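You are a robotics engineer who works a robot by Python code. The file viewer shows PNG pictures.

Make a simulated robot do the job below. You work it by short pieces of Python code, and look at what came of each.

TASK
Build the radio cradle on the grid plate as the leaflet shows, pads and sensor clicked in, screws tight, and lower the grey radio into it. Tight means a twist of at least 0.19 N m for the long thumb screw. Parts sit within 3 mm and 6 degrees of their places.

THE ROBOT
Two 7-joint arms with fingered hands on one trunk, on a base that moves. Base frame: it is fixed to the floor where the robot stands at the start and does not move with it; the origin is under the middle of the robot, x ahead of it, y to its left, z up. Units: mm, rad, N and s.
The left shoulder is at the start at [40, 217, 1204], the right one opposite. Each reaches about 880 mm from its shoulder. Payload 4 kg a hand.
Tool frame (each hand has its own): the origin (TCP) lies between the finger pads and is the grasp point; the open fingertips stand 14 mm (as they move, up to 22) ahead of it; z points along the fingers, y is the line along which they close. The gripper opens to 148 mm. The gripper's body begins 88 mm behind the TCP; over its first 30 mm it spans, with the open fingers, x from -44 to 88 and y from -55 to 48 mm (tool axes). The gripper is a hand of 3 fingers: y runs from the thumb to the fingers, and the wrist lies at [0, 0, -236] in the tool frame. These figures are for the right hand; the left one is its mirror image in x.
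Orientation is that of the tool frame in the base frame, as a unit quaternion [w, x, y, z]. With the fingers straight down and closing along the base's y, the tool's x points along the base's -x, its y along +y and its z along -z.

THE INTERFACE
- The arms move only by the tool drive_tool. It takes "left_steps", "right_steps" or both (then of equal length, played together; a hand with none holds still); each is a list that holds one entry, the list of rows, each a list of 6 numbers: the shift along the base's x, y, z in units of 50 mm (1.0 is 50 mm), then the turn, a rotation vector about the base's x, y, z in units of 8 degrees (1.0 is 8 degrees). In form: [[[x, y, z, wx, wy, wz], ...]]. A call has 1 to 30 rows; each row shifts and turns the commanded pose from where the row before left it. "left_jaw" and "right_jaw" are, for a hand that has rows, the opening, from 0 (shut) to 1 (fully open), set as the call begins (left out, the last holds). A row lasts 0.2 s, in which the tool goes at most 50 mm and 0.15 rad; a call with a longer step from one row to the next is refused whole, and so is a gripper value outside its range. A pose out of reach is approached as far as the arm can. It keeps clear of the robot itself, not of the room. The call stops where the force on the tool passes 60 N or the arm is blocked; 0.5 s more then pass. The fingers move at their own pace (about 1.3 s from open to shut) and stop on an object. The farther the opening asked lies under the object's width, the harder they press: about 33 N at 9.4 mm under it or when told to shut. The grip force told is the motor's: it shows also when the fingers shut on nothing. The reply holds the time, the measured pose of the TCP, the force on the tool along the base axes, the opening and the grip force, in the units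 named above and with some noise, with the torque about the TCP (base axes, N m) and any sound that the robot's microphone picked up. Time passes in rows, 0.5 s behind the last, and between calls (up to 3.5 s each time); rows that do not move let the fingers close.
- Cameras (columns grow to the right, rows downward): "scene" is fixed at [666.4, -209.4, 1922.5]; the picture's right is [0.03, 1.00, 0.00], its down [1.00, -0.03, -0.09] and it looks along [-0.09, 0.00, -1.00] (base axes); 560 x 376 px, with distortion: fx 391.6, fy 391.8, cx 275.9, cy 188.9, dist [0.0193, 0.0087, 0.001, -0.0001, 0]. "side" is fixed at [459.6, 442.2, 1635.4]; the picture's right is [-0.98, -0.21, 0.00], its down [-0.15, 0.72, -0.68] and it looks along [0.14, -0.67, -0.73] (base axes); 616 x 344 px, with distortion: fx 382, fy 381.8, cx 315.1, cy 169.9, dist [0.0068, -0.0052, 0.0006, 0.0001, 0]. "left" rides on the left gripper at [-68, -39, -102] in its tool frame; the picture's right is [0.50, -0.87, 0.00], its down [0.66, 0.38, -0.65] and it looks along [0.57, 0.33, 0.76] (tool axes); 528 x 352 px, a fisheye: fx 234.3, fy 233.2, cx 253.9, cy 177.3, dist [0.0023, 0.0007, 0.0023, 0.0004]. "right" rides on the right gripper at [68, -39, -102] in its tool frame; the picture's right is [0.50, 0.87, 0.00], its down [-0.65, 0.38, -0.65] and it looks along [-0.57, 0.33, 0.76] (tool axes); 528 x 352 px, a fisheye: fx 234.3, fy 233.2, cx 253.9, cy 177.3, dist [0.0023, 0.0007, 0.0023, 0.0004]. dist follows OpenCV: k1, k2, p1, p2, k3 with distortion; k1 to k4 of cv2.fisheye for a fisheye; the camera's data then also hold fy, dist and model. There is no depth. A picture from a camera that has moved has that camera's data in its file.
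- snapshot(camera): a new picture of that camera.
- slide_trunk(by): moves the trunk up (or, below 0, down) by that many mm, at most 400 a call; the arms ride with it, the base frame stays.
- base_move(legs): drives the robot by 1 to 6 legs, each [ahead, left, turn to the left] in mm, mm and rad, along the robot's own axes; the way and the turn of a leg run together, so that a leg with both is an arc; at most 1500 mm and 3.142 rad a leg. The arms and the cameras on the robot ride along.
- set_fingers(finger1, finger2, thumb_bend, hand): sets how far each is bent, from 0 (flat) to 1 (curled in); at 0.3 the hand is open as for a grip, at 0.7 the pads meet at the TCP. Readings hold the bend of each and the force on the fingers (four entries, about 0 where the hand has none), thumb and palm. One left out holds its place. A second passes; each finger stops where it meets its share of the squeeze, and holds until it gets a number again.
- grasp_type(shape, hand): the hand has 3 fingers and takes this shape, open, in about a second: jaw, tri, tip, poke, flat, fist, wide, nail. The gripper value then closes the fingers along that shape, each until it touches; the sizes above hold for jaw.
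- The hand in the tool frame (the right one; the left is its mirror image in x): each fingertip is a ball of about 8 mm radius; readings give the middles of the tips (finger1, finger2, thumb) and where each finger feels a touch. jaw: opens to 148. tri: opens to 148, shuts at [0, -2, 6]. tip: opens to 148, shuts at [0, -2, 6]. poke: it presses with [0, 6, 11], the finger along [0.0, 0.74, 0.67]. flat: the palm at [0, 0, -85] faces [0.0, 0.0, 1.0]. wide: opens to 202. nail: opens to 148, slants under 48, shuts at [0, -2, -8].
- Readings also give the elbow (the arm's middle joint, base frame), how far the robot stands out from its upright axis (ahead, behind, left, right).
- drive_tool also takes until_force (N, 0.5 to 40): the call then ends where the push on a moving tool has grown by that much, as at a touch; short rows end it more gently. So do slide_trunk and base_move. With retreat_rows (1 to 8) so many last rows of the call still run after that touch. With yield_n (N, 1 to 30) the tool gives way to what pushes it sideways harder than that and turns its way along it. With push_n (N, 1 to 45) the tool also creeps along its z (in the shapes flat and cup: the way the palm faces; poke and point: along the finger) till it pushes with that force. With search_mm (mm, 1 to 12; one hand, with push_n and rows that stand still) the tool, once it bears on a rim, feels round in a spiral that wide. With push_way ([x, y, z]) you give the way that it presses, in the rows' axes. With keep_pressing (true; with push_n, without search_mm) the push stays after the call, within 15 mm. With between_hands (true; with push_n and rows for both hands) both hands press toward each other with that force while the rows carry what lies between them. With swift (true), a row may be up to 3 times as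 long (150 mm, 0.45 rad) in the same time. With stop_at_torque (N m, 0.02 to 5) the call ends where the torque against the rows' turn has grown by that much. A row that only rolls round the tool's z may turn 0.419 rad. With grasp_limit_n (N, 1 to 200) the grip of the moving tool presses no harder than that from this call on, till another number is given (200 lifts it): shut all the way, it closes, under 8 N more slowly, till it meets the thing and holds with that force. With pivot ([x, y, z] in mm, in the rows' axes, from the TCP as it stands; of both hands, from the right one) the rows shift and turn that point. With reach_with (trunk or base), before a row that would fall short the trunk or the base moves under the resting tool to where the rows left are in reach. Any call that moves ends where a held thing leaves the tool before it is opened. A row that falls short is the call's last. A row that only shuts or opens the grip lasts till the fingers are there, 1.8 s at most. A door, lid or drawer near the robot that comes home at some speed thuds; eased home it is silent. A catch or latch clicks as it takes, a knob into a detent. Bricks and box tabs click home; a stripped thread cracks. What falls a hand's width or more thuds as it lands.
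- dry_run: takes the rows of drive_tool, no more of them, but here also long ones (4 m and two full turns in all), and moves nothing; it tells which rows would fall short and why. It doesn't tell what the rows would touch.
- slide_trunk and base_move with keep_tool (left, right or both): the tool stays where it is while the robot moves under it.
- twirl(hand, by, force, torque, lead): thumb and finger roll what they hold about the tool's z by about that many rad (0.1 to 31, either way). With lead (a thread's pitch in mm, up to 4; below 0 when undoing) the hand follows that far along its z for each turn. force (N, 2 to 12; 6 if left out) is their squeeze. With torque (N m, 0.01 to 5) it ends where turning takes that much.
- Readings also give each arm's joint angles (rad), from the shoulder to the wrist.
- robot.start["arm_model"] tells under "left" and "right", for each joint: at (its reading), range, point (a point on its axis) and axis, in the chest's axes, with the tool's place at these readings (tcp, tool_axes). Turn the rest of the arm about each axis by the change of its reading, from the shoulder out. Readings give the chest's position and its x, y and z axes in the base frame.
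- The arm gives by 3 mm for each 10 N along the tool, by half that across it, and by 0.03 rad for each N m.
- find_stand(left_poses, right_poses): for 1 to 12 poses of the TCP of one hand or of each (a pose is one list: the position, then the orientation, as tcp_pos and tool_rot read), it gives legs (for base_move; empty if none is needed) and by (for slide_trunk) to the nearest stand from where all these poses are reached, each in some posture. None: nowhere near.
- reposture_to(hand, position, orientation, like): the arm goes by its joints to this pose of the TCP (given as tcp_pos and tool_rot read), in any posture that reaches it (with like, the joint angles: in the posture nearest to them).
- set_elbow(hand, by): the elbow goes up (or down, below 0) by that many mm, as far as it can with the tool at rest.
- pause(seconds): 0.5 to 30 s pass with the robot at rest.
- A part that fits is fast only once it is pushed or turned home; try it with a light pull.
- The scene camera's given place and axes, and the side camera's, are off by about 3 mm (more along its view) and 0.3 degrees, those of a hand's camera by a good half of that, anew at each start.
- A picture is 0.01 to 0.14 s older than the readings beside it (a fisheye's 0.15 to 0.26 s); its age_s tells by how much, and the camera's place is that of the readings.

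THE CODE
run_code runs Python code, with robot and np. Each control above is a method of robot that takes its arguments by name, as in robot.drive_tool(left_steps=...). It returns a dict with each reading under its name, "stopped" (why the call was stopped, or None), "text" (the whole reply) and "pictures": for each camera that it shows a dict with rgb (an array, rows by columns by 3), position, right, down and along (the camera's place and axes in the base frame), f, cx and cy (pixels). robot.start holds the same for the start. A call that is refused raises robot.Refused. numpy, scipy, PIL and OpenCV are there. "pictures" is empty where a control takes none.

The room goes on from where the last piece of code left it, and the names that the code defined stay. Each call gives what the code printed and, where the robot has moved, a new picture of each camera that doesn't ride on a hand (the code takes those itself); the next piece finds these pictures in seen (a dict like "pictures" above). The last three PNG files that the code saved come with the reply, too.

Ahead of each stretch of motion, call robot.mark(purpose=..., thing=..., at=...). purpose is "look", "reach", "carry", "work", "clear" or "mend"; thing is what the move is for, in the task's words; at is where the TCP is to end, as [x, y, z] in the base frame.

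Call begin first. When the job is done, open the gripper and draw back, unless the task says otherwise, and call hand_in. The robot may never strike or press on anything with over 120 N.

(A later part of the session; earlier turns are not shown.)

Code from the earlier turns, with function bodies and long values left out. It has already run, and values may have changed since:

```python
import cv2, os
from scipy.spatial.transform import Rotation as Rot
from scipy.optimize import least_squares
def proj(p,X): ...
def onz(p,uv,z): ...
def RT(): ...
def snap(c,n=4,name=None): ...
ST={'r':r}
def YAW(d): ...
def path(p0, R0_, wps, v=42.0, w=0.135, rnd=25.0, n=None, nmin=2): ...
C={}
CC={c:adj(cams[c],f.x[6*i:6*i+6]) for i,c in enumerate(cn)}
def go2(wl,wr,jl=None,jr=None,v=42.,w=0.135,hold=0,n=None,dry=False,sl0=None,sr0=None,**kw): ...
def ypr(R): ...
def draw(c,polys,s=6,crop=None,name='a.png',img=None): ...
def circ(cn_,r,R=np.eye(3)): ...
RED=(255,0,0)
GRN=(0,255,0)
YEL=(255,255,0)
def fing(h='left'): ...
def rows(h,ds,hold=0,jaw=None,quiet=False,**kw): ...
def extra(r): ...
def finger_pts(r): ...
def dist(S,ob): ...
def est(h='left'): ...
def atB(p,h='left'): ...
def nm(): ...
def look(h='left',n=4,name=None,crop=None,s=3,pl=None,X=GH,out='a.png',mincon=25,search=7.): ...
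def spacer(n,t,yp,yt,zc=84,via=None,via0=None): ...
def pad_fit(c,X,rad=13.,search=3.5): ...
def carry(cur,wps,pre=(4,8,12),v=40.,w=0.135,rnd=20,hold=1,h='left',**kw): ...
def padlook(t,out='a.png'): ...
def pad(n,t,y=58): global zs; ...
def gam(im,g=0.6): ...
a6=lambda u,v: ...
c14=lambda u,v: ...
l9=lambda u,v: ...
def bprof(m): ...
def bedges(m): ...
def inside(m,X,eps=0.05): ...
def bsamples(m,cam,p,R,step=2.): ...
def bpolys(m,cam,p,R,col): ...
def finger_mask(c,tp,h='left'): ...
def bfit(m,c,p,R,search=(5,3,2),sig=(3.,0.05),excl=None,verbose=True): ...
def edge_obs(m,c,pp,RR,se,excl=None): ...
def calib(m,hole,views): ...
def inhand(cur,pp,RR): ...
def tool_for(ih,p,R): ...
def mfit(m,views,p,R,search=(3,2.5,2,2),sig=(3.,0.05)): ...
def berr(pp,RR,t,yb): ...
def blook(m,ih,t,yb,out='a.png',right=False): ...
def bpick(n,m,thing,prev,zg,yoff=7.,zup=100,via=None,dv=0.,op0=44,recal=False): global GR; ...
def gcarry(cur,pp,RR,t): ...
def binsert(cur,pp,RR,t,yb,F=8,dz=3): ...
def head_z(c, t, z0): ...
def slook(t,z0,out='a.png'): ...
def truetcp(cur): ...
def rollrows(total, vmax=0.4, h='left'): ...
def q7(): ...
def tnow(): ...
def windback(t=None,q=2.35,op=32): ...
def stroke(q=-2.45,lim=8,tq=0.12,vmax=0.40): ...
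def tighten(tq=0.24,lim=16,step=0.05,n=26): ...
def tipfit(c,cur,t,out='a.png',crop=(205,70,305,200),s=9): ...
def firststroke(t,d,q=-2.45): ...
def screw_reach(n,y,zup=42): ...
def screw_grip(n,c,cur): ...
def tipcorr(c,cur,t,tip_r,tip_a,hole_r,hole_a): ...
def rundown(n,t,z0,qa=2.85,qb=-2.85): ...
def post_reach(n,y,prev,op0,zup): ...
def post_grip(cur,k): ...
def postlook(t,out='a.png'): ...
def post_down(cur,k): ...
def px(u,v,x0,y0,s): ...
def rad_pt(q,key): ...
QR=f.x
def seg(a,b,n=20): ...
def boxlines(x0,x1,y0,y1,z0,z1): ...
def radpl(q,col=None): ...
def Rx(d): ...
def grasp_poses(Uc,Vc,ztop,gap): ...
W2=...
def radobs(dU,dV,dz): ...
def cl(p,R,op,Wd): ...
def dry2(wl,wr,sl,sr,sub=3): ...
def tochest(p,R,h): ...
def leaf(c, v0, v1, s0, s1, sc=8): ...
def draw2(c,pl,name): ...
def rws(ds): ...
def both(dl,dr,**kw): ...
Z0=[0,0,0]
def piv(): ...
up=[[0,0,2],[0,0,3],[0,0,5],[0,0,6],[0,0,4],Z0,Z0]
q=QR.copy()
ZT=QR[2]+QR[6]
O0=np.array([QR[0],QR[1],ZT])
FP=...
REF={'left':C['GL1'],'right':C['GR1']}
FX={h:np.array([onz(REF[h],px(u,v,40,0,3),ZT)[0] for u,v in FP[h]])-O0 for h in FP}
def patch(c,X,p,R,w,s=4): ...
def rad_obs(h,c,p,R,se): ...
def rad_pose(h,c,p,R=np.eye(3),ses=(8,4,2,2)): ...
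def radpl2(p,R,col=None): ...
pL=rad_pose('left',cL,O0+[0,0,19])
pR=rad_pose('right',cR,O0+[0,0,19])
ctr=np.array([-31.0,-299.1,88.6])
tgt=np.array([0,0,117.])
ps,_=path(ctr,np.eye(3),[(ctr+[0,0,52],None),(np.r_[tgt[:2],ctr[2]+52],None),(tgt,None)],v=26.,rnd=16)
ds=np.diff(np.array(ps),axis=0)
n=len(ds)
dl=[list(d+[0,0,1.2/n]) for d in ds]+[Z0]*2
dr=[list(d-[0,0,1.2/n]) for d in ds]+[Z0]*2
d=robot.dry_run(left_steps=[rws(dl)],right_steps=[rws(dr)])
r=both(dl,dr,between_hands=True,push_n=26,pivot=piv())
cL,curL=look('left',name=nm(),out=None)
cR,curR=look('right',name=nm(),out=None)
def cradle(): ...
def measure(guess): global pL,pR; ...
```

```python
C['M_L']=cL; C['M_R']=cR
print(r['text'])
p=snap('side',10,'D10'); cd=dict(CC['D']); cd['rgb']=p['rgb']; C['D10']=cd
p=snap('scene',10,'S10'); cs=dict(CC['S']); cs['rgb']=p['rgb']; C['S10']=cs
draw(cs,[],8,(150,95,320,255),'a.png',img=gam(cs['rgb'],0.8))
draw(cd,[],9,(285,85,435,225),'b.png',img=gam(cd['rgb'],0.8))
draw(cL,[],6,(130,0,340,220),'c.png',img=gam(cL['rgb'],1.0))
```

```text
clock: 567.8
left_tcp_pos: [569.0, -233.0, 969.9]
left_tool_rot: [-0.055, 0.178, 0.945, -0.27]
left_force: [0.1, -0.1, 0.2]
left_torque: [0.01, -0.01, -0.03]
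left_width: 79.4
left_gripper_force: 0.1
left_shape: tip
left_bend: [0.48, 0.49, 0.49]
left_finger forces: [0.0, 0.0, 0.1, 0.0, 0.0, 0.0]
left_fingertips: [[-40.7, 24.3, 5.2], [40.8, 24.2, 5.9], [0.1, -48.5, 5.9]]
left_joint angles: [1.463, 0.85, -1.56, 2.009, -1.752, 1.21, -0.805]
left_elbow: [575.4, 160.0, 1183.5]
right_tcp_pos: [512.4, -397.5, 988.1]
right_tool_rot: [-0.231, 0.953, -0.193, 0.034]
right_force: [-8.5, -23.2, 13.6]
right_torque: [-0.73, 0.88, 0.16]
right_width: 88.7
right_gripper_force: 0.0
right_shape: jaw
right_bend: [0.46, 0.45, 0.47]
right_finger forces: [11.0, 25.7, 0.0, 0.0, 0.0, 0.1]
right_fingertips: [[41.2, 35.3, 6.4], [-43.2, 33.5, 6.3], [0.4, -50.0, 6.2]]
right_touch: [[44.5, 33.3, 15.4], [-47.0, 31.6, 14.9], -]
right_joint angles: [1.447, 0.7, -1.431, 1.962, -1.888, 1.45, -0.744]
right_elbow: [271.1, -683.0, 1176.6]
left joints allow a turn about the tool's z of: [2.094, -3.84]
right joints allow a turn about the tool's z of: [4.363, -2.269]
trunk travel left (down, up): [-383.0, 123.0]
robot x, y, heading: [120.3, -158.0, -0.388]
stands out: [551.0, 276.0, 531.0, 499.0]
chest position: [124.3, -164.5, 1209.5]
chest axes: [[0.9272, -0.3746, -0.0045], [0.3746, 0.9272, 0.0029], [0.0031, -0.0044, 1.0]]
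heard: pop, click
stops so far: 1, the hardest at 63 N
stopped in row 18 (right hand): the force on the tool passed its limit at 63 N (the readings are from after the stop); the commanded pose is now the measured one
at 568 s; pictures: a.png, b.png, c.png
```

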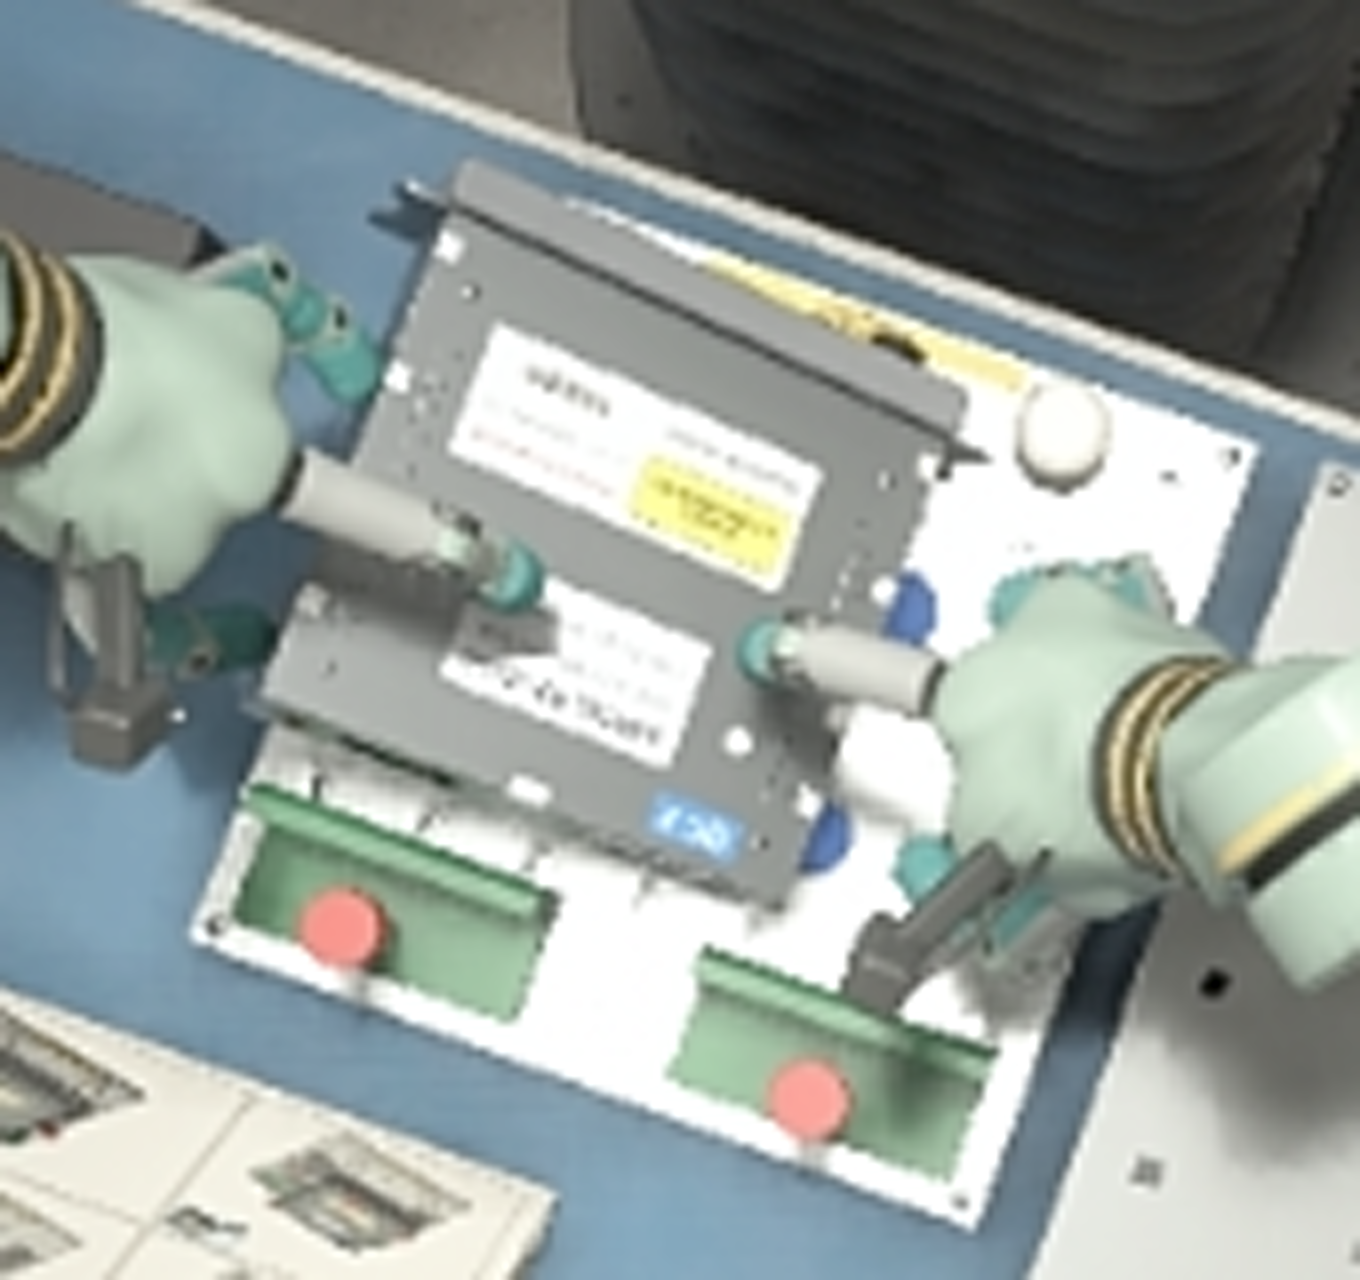

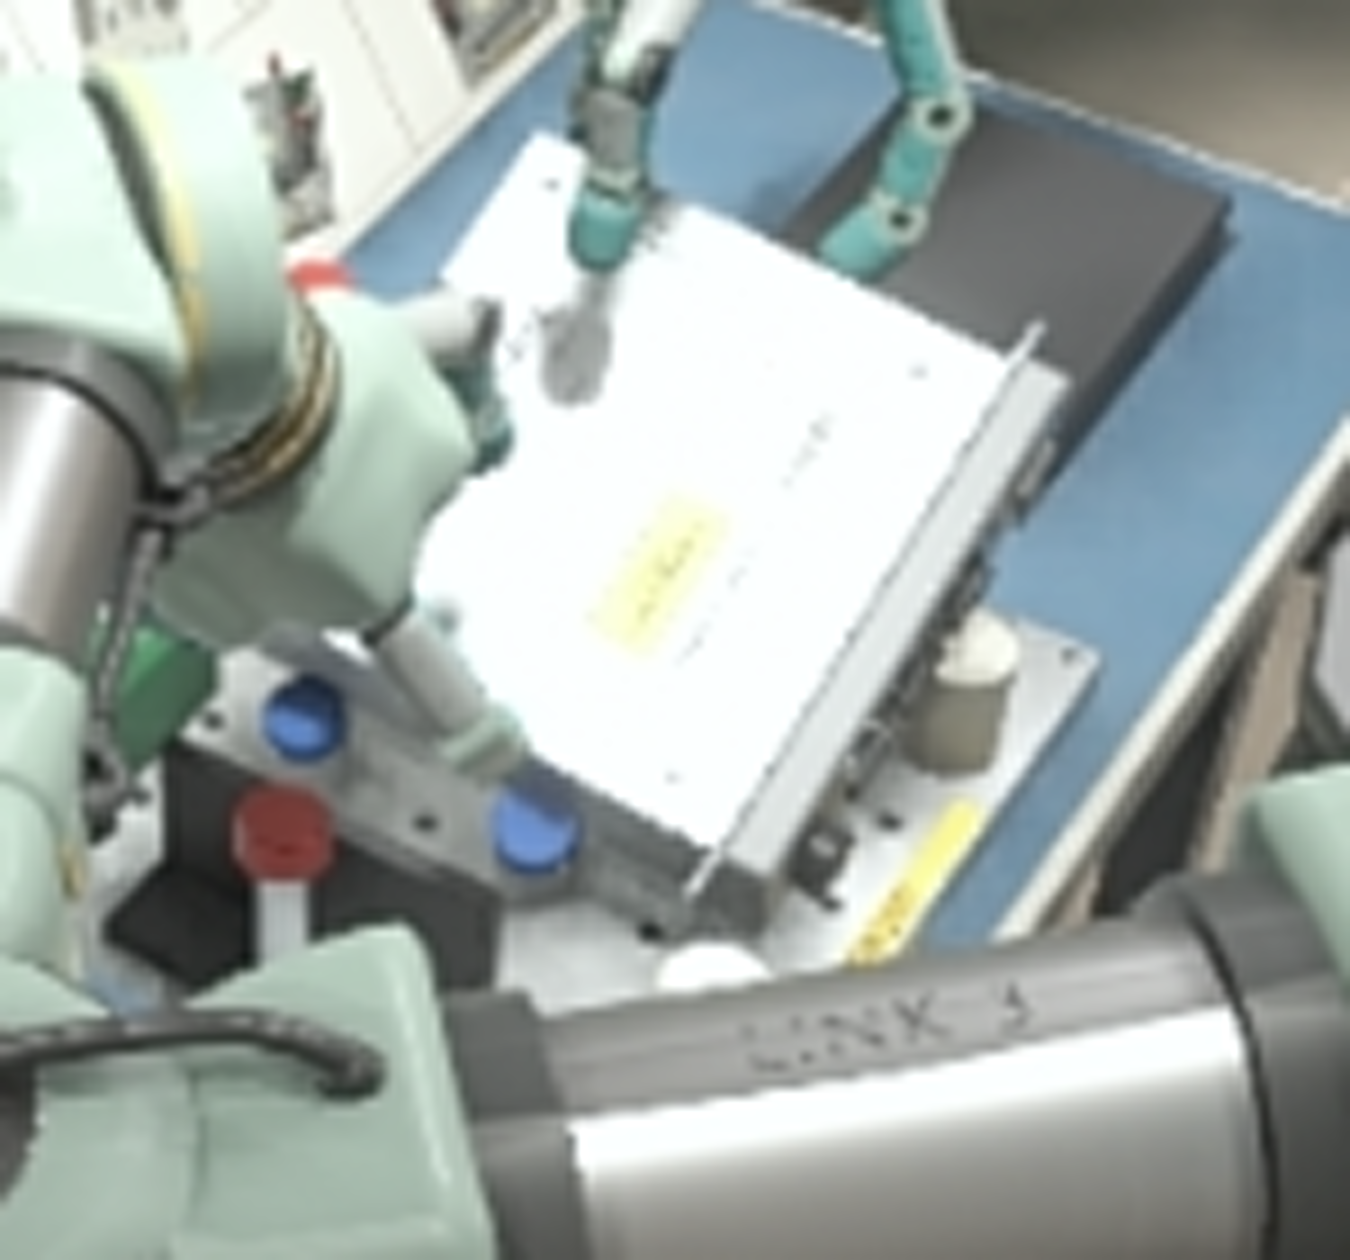

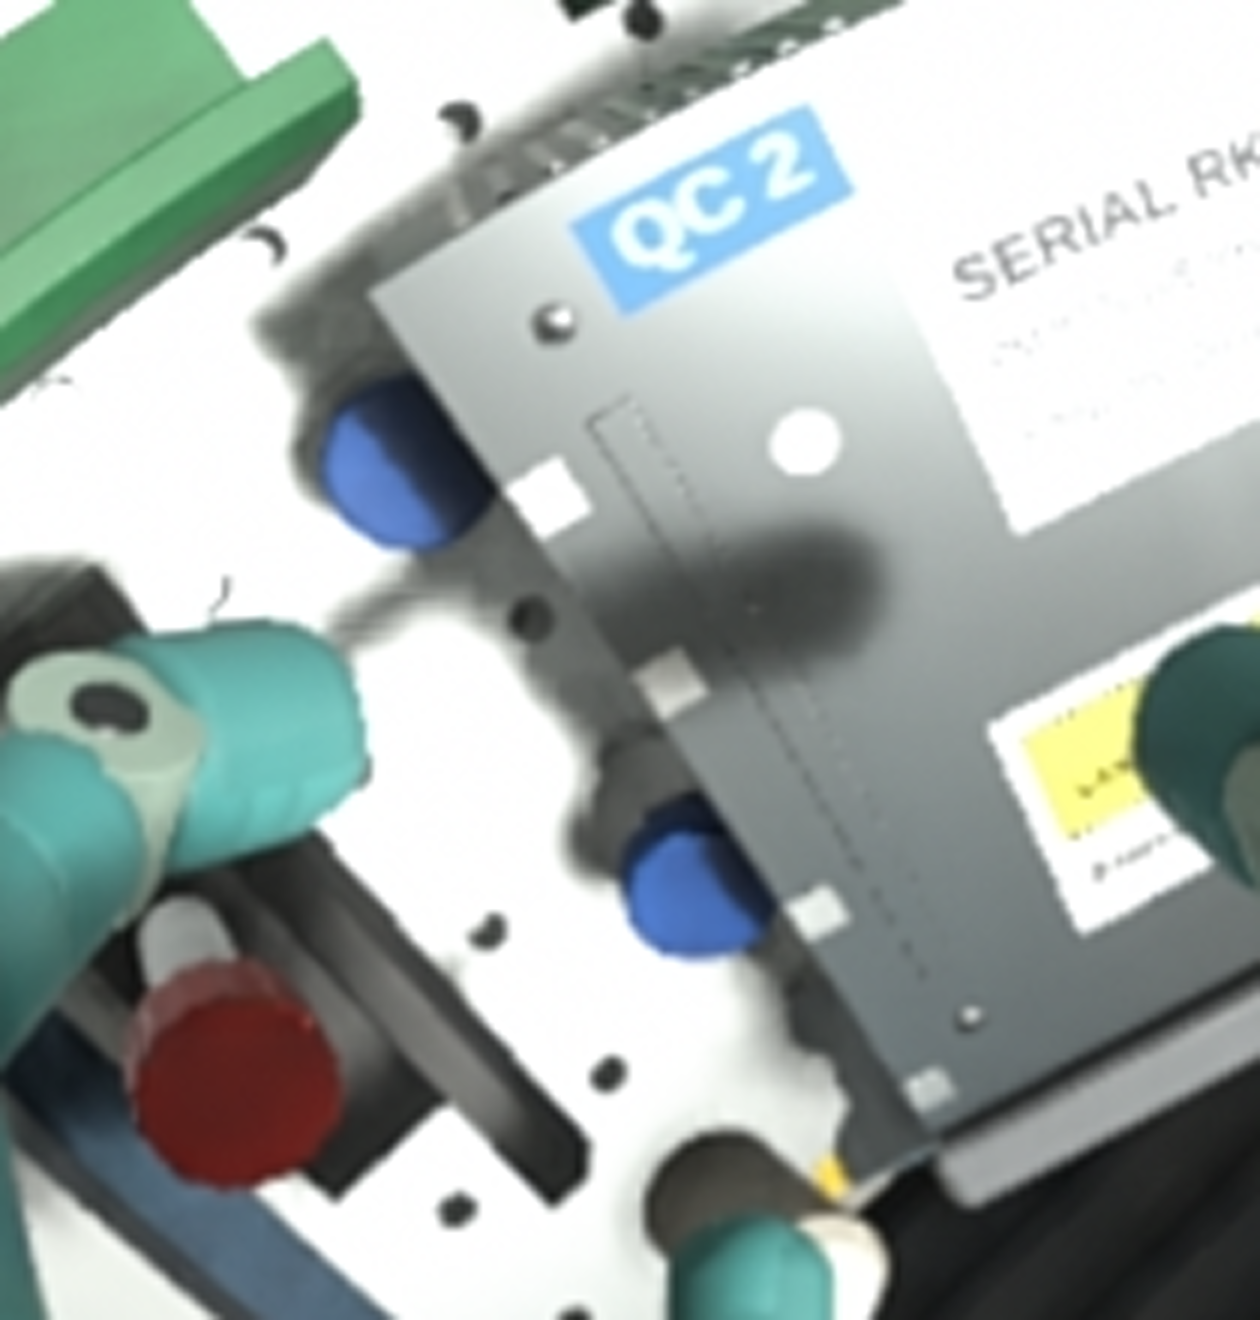

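```python
def rad_init(h,c,m):
    X=FX[h][list(m)]; uv=np.array([px(u,v,40,0,3) for u,v in m.values()])
    f=least_squares(lambda x:(proj(c,X@Rot.from_rotvec(x[3:]).as_matrix().T+x[:3])-uv).ravel(),[70,-40,100,-0.4,0,0],loss='soft_l1')
    return f.x[:3],Rot.from_rotvec(f.x[3:]).as_matrix()
a=rad_init('left',cL,{0:(546,160),1:(585,157),2:(696,95),3:(779,266),4:(1016,158),5:(755,508),9:(765,362),8:(810,467),15:(455,147)})
b=rad_init('right',cR,{0:(810,296),1:(586,393),2:(552,667),10:(447,216),12:(922,286),5:(541,627),6:(597,532)})
pL=rad_pose('left',cL,*a,ses=(4,2,2)); pR=rad_pose('right',cR,*b,ses=(4,2,2))
pads=[(circ([u,v,33],13),YEL) for u in (40,-40) for v in (40,-40)]+[(circ([u,v,0],13),YEL) for u in (40,-40) for v in (40,)]
draw(cL,radpl2(*pL)+cradle()+pads,6,(130,0,340,220),'a.png')
draw(C['D10'],radpl2(*pL)+cradle()+pads,9,(285,85,435,225),'b.png',img=gam(C['D10']['rgb'],0.8))
draw2(cR,radpl2(*pR)+cradle(),'c.png')
Wd,Dp,H,Fd,Fw=QR[4:9]
for pp in (pL,pR):
    print({k:(pp[1]@np.array(v)+pp[0]).round(1).tolist() for k,v in {'BLB':(0,Wd/2,-H),'BLF':(-Dp,Wd/2,-H),'TLB':(0,Wd/2,0),'TLF':(-Dp,Wd/2,0),'BRB':(0,-Wd/2,-H),'BRF':(-Dp,-Wd/2,-H),'TRB':(0,-Wd/2,0),'TRF':(-Dp,-Wd/2,0)}.items()})
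```

```text
left n 14 med 0.22 lid middle [-18.7 -32.1 104.6] rot xyz [-22.54  -7.26   1.65]
right n 11 med 0.29 lid middle [-18.2 -34.8 105.2] rot xyz [-22.49  -6.63   1.17]
{'BLB': [70.4, 34.5, 35.4], 'BLF': [-89.5, 29.8, 15.0], 'TLB': [64.1, 53.3, 80.7], 'TLF': [-95.8, 48.6, 60.3], 'BRB': [66.5, -131.5, 103.6], 'BRF': [-93.4, -136.1, 83.3], 'TRB': [60.2, -112.7, 149.0], 'TRF': [-99.8, -117.3, 128.6]}
{'BLB': [70.6, 31.1, 35.1], 'BLF': [-89.5, 27.8, 16.5], 'TLB': [65.0, 49.9, 80.5], 'TLF': [-95.2, 46.6, 61.9], 'BRB': [66.1, -134.9, 103.3], 'BRF': [-94.0, -138.2, 84.7], 'TRB': [60.5, -116.1, 148.7], 'TRF': [-99.7, -119.4, 130.1]}
at 568 s; pictures: a.png, b.png, c.png
```

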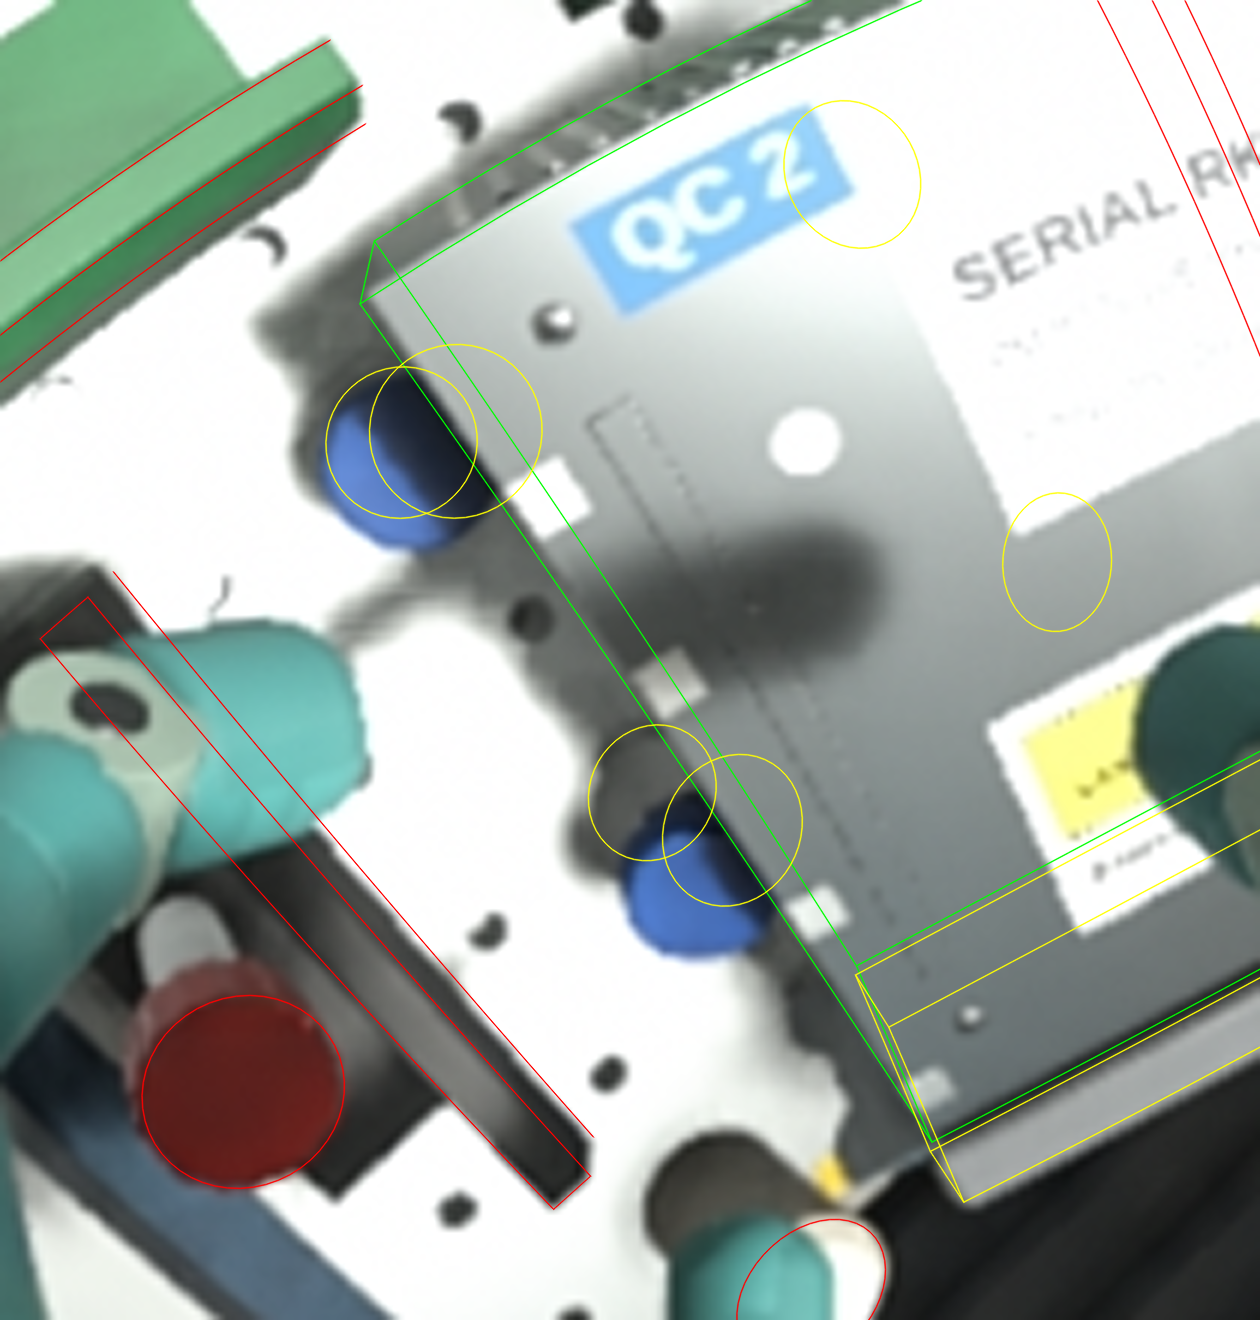

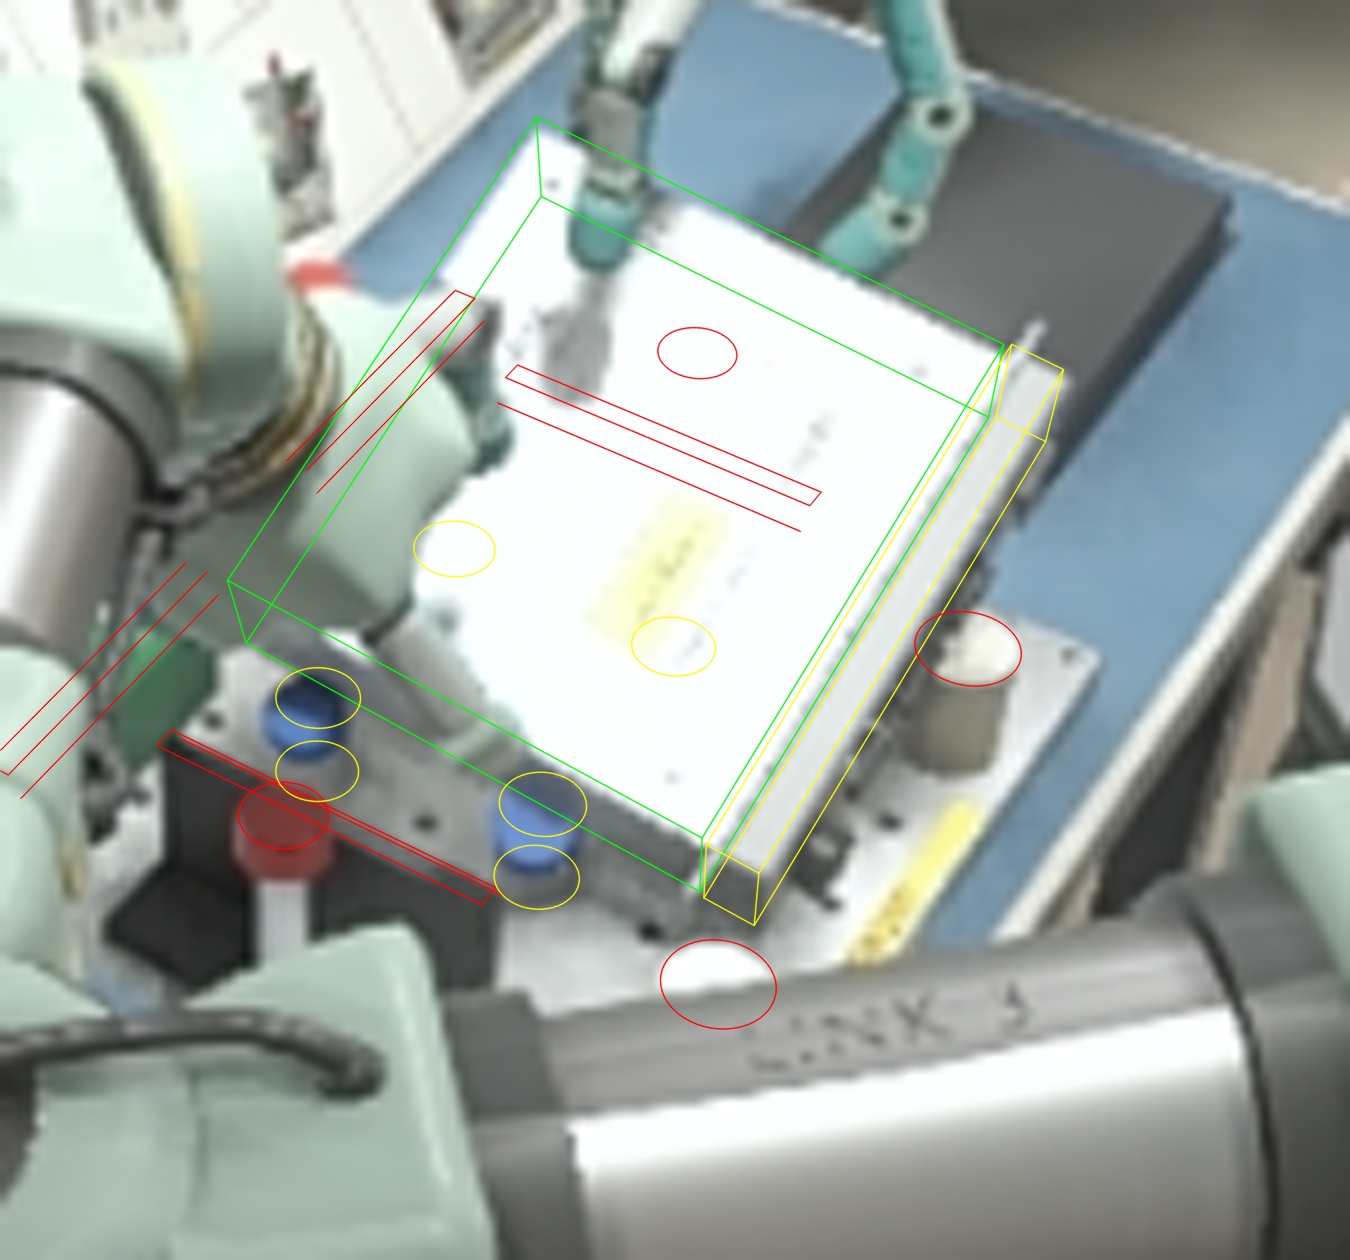

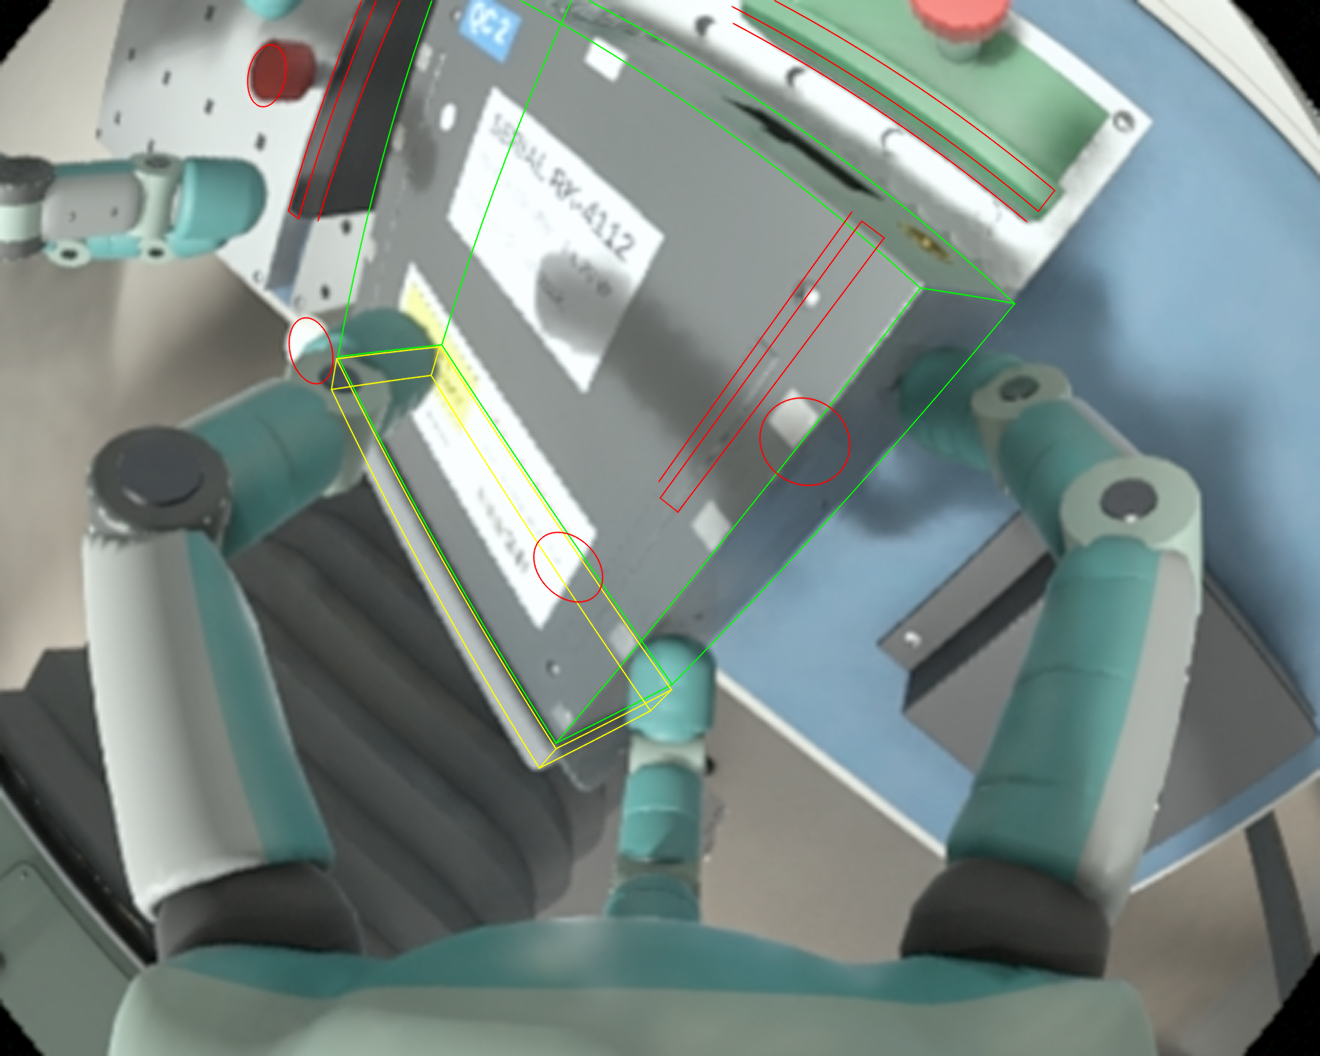

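```python
tp=np.array(ST['r']['right_fingertips'][:2]); w_=tp@curR[1].T+curR[0]; print('right tips in radio frame',((w_-pR[0])@pR[1]).round(1).tolist())
robot.mark(purpose='mend',thing='grey radio',at=atB(est('right')[0]+[0,-24,-4],'right'))
r=rows('right',[[0,-1.5,-0.3]]+[[0,-2.5,-0.45]]*9,hold=2)
print(r.get('heard'))
cL,curL=look('left',name=nm(),out=None); cR,curR=look('right',name=nm(),out=None)
pL=rad_pose('left',cL,*pL,ses=(10,4,2,2)); pR=rad_pose('right',cR,*pR,ses=(10,4,2,2))
draw(cL,radpl2(*pL)+cradle()+pads,6,(130,0,340,220),'a.png'); draw2(cR,radpl2(*pR)+cradle(),'b.png')
```

```text
right tips in radio frame [[-21.0, -93.9, -23.4], [-104.3, -94.6, -9.9]]
t 571.6 stopped: None
right T [  -1.5 -112.9  981.5] ypr [179.2  -0.1  29.5] F [ 0.4 -1.  -0.2] M [ 0.01 -0.03 -0.01] w 84.8 g 0.1 q [ 1.4   0.78 -1.41  1.99 -1.87  1.39 -0.79]
   left_mean force : [0.03, -0.11, 0.05]
   right_mean force : [-0.85, -0.93, 0.86]
   stops so far : 1, the hardest at 63 N
  tips [[43.8, 24.7, 6.6], [-44.1, 25.1, 6.0], [0.4, -50.0, 6.2]] ff [0.1, 0.0, 0.0, 0.1, 0.0, 0.1]
None
  see: n 4 rms 0.1 d [ 0.8 -0.6  0.2] tcp [ -3.4   71.81 131.93] [  0.26   0.05 -31.94]
  see: n 2 rms 0.08 d [ 1.  -0.1 -0.5] tcp [   0.66 -117.69  141.41] [179.25  -0.25  29.22]
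left n 13 med 0.24 lid middle [-17.2 -32.8 103.5] rot xyz [-23.78  -8.03   2.65]
right n 10 med 0.25 lid middle [-18.  -35.4 102.4] rot xyz [-22.79  -8.45   2.18]
at 572 s; pictures: scene, side, a.png, b.png
```

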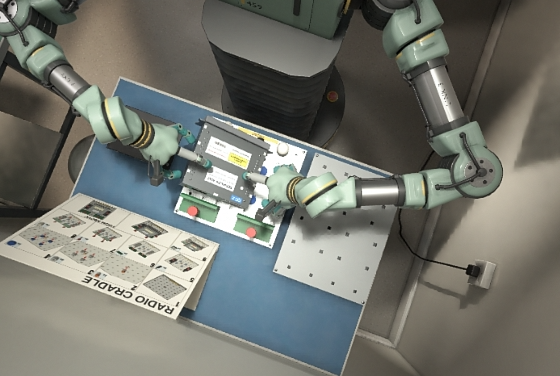

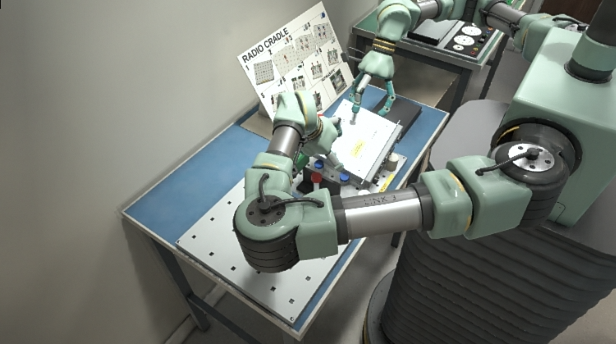

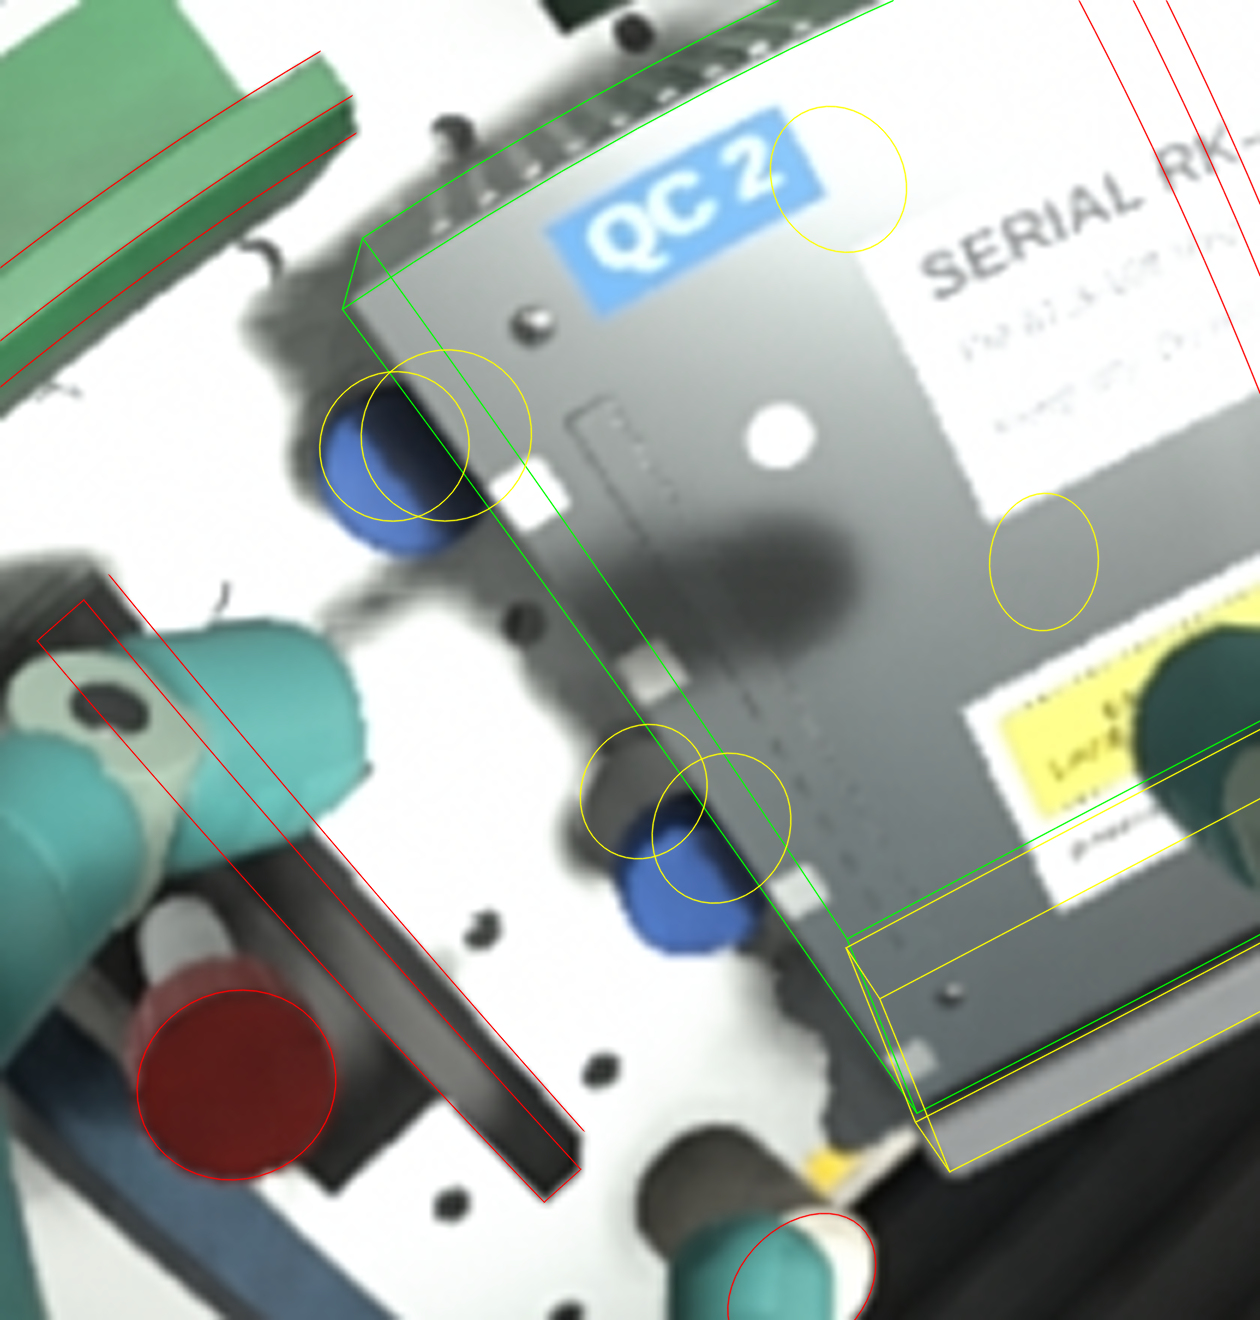

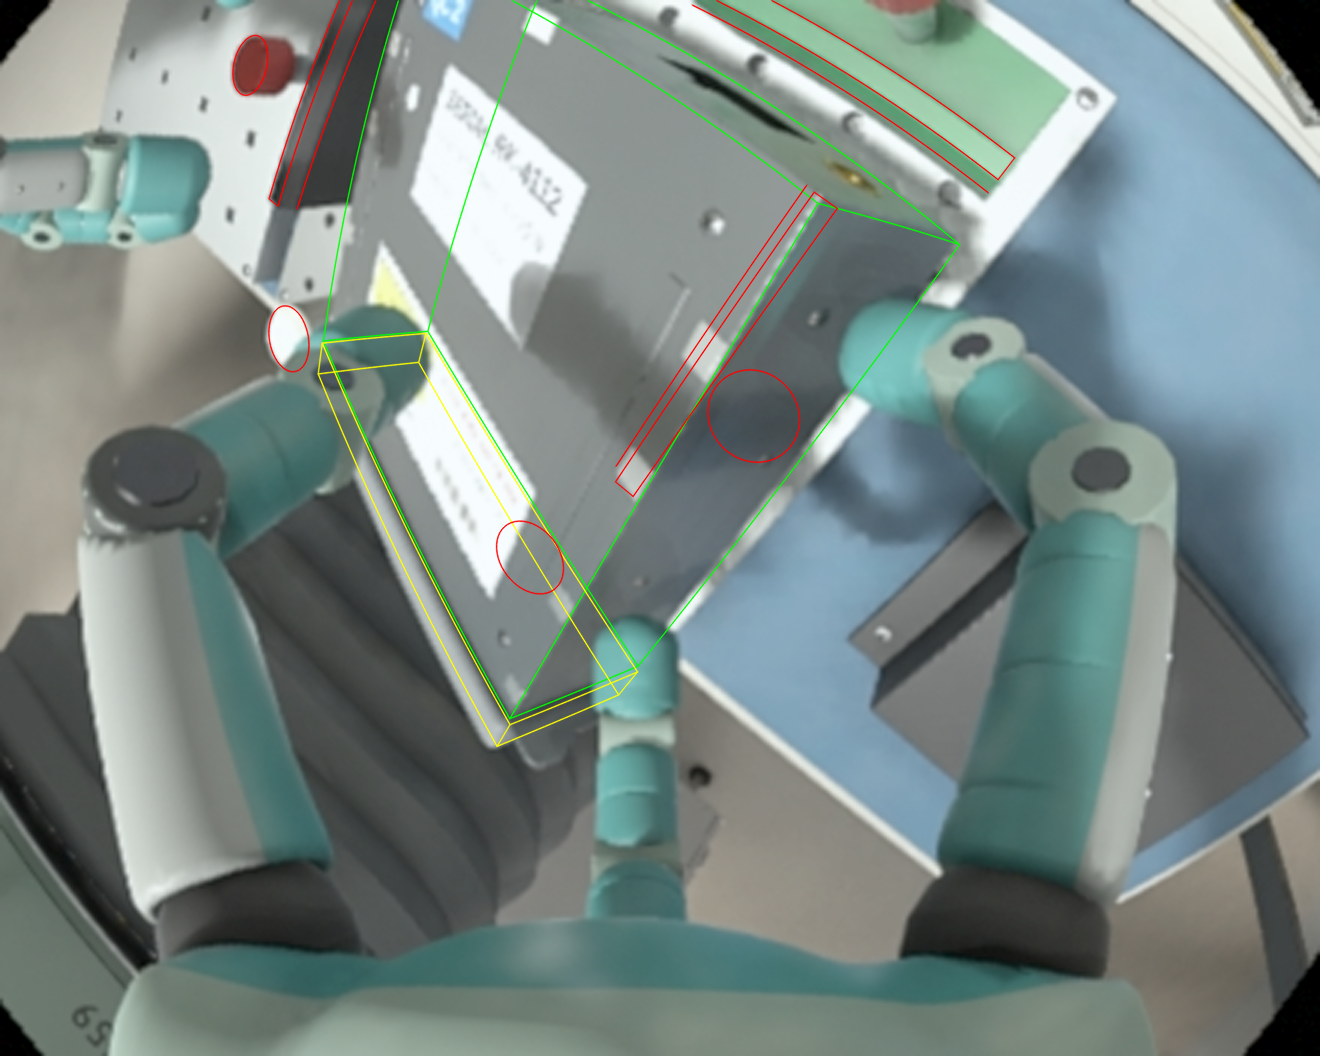

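```python
Rrad=Rot.from_matrix([pL[1],pR[1]]).mean().as_matrix(); prad=(pL[0]+pR[0])/2
print(prad,Rot.from_matrix(Rrad).as_euler('xyz',degrees=True))
def hs2(p,R,rf,rt):
    out=[]
    for az,r_ in ((30,rf),(150,rf),(270,rt)):
        F=finger_pts(r_); a=np.radians(az); out.append(np.c_[np.c_[F[:,0]*np.cos(a),F[:,0]*np.sin(a),F[:,1]]@R.T+p,F[:,2]])
    out.append(np.c_[np.array([[0,0,-125.]])@R.T+p,[50]])
    return np.concatenate(out)
def obox(S,p,R,lo,hi):
    X=(S[:,:3]-p)@R; q=np.maximum(lo-X,X-hi); return (np.linalg.norm(np.maximum(q,0),axis=1)+np.minimum(q.max(1),0)-S[:,3])
W3=dict(W2); W3.update({'padF':('c',-42,47,15,37),'padB':('c',40,47,15,37)})
def cl2(p,R,rf,rt,pr,Rr,Wd=None):
    S=hs2(np.array(p,float),R,rf,rt); o={k:round(float(dist(S,ob)),1) for k,ob in (Wd or W3).items() if dist(S,ob)<25}
    d=obox(S,pr,Rr,np.array([-161.3,-89.5,-49.5]),np.array([0,89.5,0])); o['fing']=round(float(d[:62].min()),1); o['thumb']=round(float(d[62:93].min()),1)
    o['ear']=round(float(obox(S,pr,Rr,np.array([-164,-103,-50]),np.array([-161,103,1])).min()),1); return o
TH=22; RF=65.; RTH=44.
def gposes(pr,Rr,gap,depth=12,xc=-83):
    m=np.array([0,RF/2,6]); Ra=Rr@Rx(-TH)@YAW(0); Rb=Rr@Rx(TH)@YAW(180)
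    return (pr+Rr@np.array([xc,89.5+8+gap,-depth])-Ra@m,Ra),(pr+Rr@np.array([xc,-89.5-8-gap,-depth])-Rb@m,Rb)
GL,GRr=gposes(prad,Rrad,6); print(GL[0],ypr(GL[1]),GRr[0],ypr(GRr[1]))
print('L',cl2(*GL,RF,RTH,prad,Rrad)); print('R',cl2(*GRr,RF,RTH,prad,Rrad))
A,B=gposes(prad,Rrad,-7); SA=hs2(*A,RF,RTH); SB=hs2(*B,RF,RTH); print('hand gap squeezed',(np.linalg.norm(SA[:,None,:3]-SB[None,:,:3],axis=2)-SA[:,None,3]-SB[None,:,3]).min())
sl=(truetcp(curL),curL[1]); sr=(curR[0],curR[1]); print(sl[0],tnow(),sr[0],est('right')[0])
print('now with new fingers L',cl2(*sl,RF,RTH,prad,Rrad),'R',cl2(*sr,RF,RTH,prad,Rrad)); print('now R',cl2(*sr,50.5,50,prad,Rrad))
A,B=gposes(np.array([81.5,0,82.7]),np.eye(3),-2); print('final',cl2(*A,RF,RTH,np.array([81.5,0,82.7]),np.eye(3),W2))
```

```text
[ 63.   -30.74 114.6 ] [-23.28  -8.24   2.41]
[-18.56  37.61  78.34] [ -4.17  -7.51 -45.38] [ -21.27 -101.54  137.5 ] [-177.75   -8.28   -0.95]
L {'bkL': 12.4, 'sL': 20.0, 'pL': 21.3, 'padF': 7.5, 'padB': 13.7, 'fing': 5.3, 'thumb': 8.0, 'ear': 12.1}
R {'fing': 5.3, 'thumb': 8.0, 'ear': 12.1}
hand gap squeezed 16.645253216321215
[ -4.63  72.18 131.7 ] [ -4.9   71.07 130.94] [   0.66 -117.69  141.41] [  -1.26 -116.36  142.4 ]
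now with new fingers L {'fing': 46.5, 'thumb': 57.7, 'ear': 68.2} R {'fing': 8.2, 'thumb': 21.8, 'ear': 31.0}
now R {'fing': 3.8, 'thumb': 26.5, 'ear': 41.4}
final {'bkL': 4.0, 'fing': -2.7, 'thumb': 8.0, 'ear': 11.0}
at 572 s; pictures: none, as the robot has not moved
```

```python
GL,GRr=gposes(prad,Rrad,7)
for h,s,g in (('L',sl,GL),('R',sr,GRr)):
    wp=[(g[0]+Rrad@np.array([0,8,14.]),g[1]),(g[0],None)] if h=='L' else [g]
    ps,Rs=path(*s,wp,14,0.07,n=10); best={}
    for p_,R_ in zip(ps,Rs):
        for k,v in cl2(p_,R_,RF,RTH,prad,Rrad).items(): best[k]=min(v,best.get(k,99))
    print(h,best); assert min(best.values())>4
wl=[(GL[0]+Rrad@np.array([0,8,14.]),GL[1]),(GL[0],None)]; wr=[GRr]
d=go2(wl,wr,v=14,w=0.07,n=10,hold=1,dry=True,sl0=sl,sr0=sr); assert 'every row is in reach' in d['text']
robot.mark(purpose='mend',thing='grey radio',at=atB(GL[0]))
for h in ('left','right'):
    ST['r']=robot.set_fingers(finger1=0.395,finger2=0.395,thumb_bend=0.505,hand=h); fing(h)
r=go2(wl,wr,v=14,w=0.07,n=10,hold=1,sl0=sl,sr0=sr); fing('left'); fing('right')
def look2(ses=(10,4,2,2),pads_=True):
    global cL,curL,cR,curR,pL,pR
    cL,curL=look('left',name=nm(),out=None); cR,curR=look('right',name=nm(),out=None)
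    pL=rad_pose('left',cL,*pL,ses=ses); pR=rad_pose('right',cR,*pR,ses=ses)
    for h,cur_,pp in (('left',curL,pL),('right',curR,pR)):
        t0=truetcp(cur_) if h=='left' else cur_[0]
        tp=np.array(ST['r'][h+'_fingertips']); w_=tp@cur_[1].T+t0; print(h,'tips in radio frame',((w_-pp[0])@pp[1]).round(1).tolist(),'rel',ypr(pp[1].T@cur_[1]).round(1))
    draw2(cL,radpl2(*pL)+cradle()+(pads if pads_ else []),'a.png'); draw2(cR,radpl2(*pR)+cradle(),'b.png')
look2()
```

```text
L {'fing': 6.3, 'thumb': 8.0, 'ear': 12.3, 'bkL': 11.3, 'sL': 19.3, 'padF': 7.5, 'pL': 20.9, 'padB': 13.3}
R {'fing': 6.3, 'thumb': 8.0, 'ear': 12.3}
11 rows; every row is in reach
left fingertips at the last pose, as now bent (base frame): [[588.0, -264.0, 902.0], [511.0, -237.0, 890.0], [525.0, -296.0, 947.0]]
right fingertips at the last pose, as now bent (base frame): [[522.0, -428.0, 978.0], [440.0, -399.0, 966.0], [506.0, -343.0, 971.0]]
  tips [[-56.3, 31.9, 6.0], [57.0, 31.9, 6.4], [0.3, -44.8, 6.1]] ff [0.1, 0.0, 0.0, 0.1, 0.1, 0.0]
  tips [[55.7, 31.4, 5.0], [-55.7, 32.1, 5.7], [0.5, -46.9, 5.9]] ff [0.0, 0.1, 0.0, 0.0, 0.0, 0.0]
t 576.6 stopped: None
left T [-19.7  40.8 916. ] ypr [ -4.4  -7.2 -45.3] F [0.8 0.1 0. ] M [-0.    0.01  0.03] w 80.4 g 0.0 q [ 1.18  0.89 -1.51  2.11 -1.94  0.81 -0.67]
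right T [-22.9 -98.2 977.2] ypr [-177.8   -8.2   -1. ] F [-0.9 -0.1 -0.3] M [-0.01 -0.    0.01] w 81.1 g 0.1 q [ 1.68  0.45 -1.7   2.1  -2.22  1.78 -0.5 ]
   stops so far : 1, the hardest at 63 N
  tips [[-56.3, 31.9, 6.0], [57.0, 31.9, 6.4], [0.3, -44.8, 6.1]] ff [0.0, 0.0, 0.0, 0.0, 0.0, 0.0]
  tips [[55.7, 31.4, 5.0], [-55.7, 32.1, 5.7], [-0.4, -44.7, 5.7]] ff [0.0, 0.0, 0.1, 0.1, 0.0, 0.1]
  see: n 3 rms 0.03 d [ 0.4 -1.1  0.7] tcp [-17.85  38.42  77.67] [ -4.47  -7.35 -45.51]
  no pnp operands could not be broadcast together with shapes (0,2) (0,)  nominal [ -24.06 -101.96  137.75] [-177.88   -8.14   -0.79]
left n 14 med 0.27 lid middle [-18.  -33.  102.1] rot xyz [-23.46  -8.17   2.62]
right n 11 med 0.1 lid middle [-22.2 -32.6 101. ] rot xyz [-23.21  -8.15   2.44]
left tips in radio frame [[-26.3, 102.5, -12.0], [-139.6, 103.5, -12.2], [-83.5, 31.9, 16.7]] rel [ -0.5   0.3 -22. ]
right tips in radio frame [[-25.4, -105.5, -9.8], [-136.8, -105.6, -10.5], [-81.3, -34.6, 18.3]] rel [179.8   0.   22.1]
at 577 s; pictures: scene, side, a.png, b.png
```

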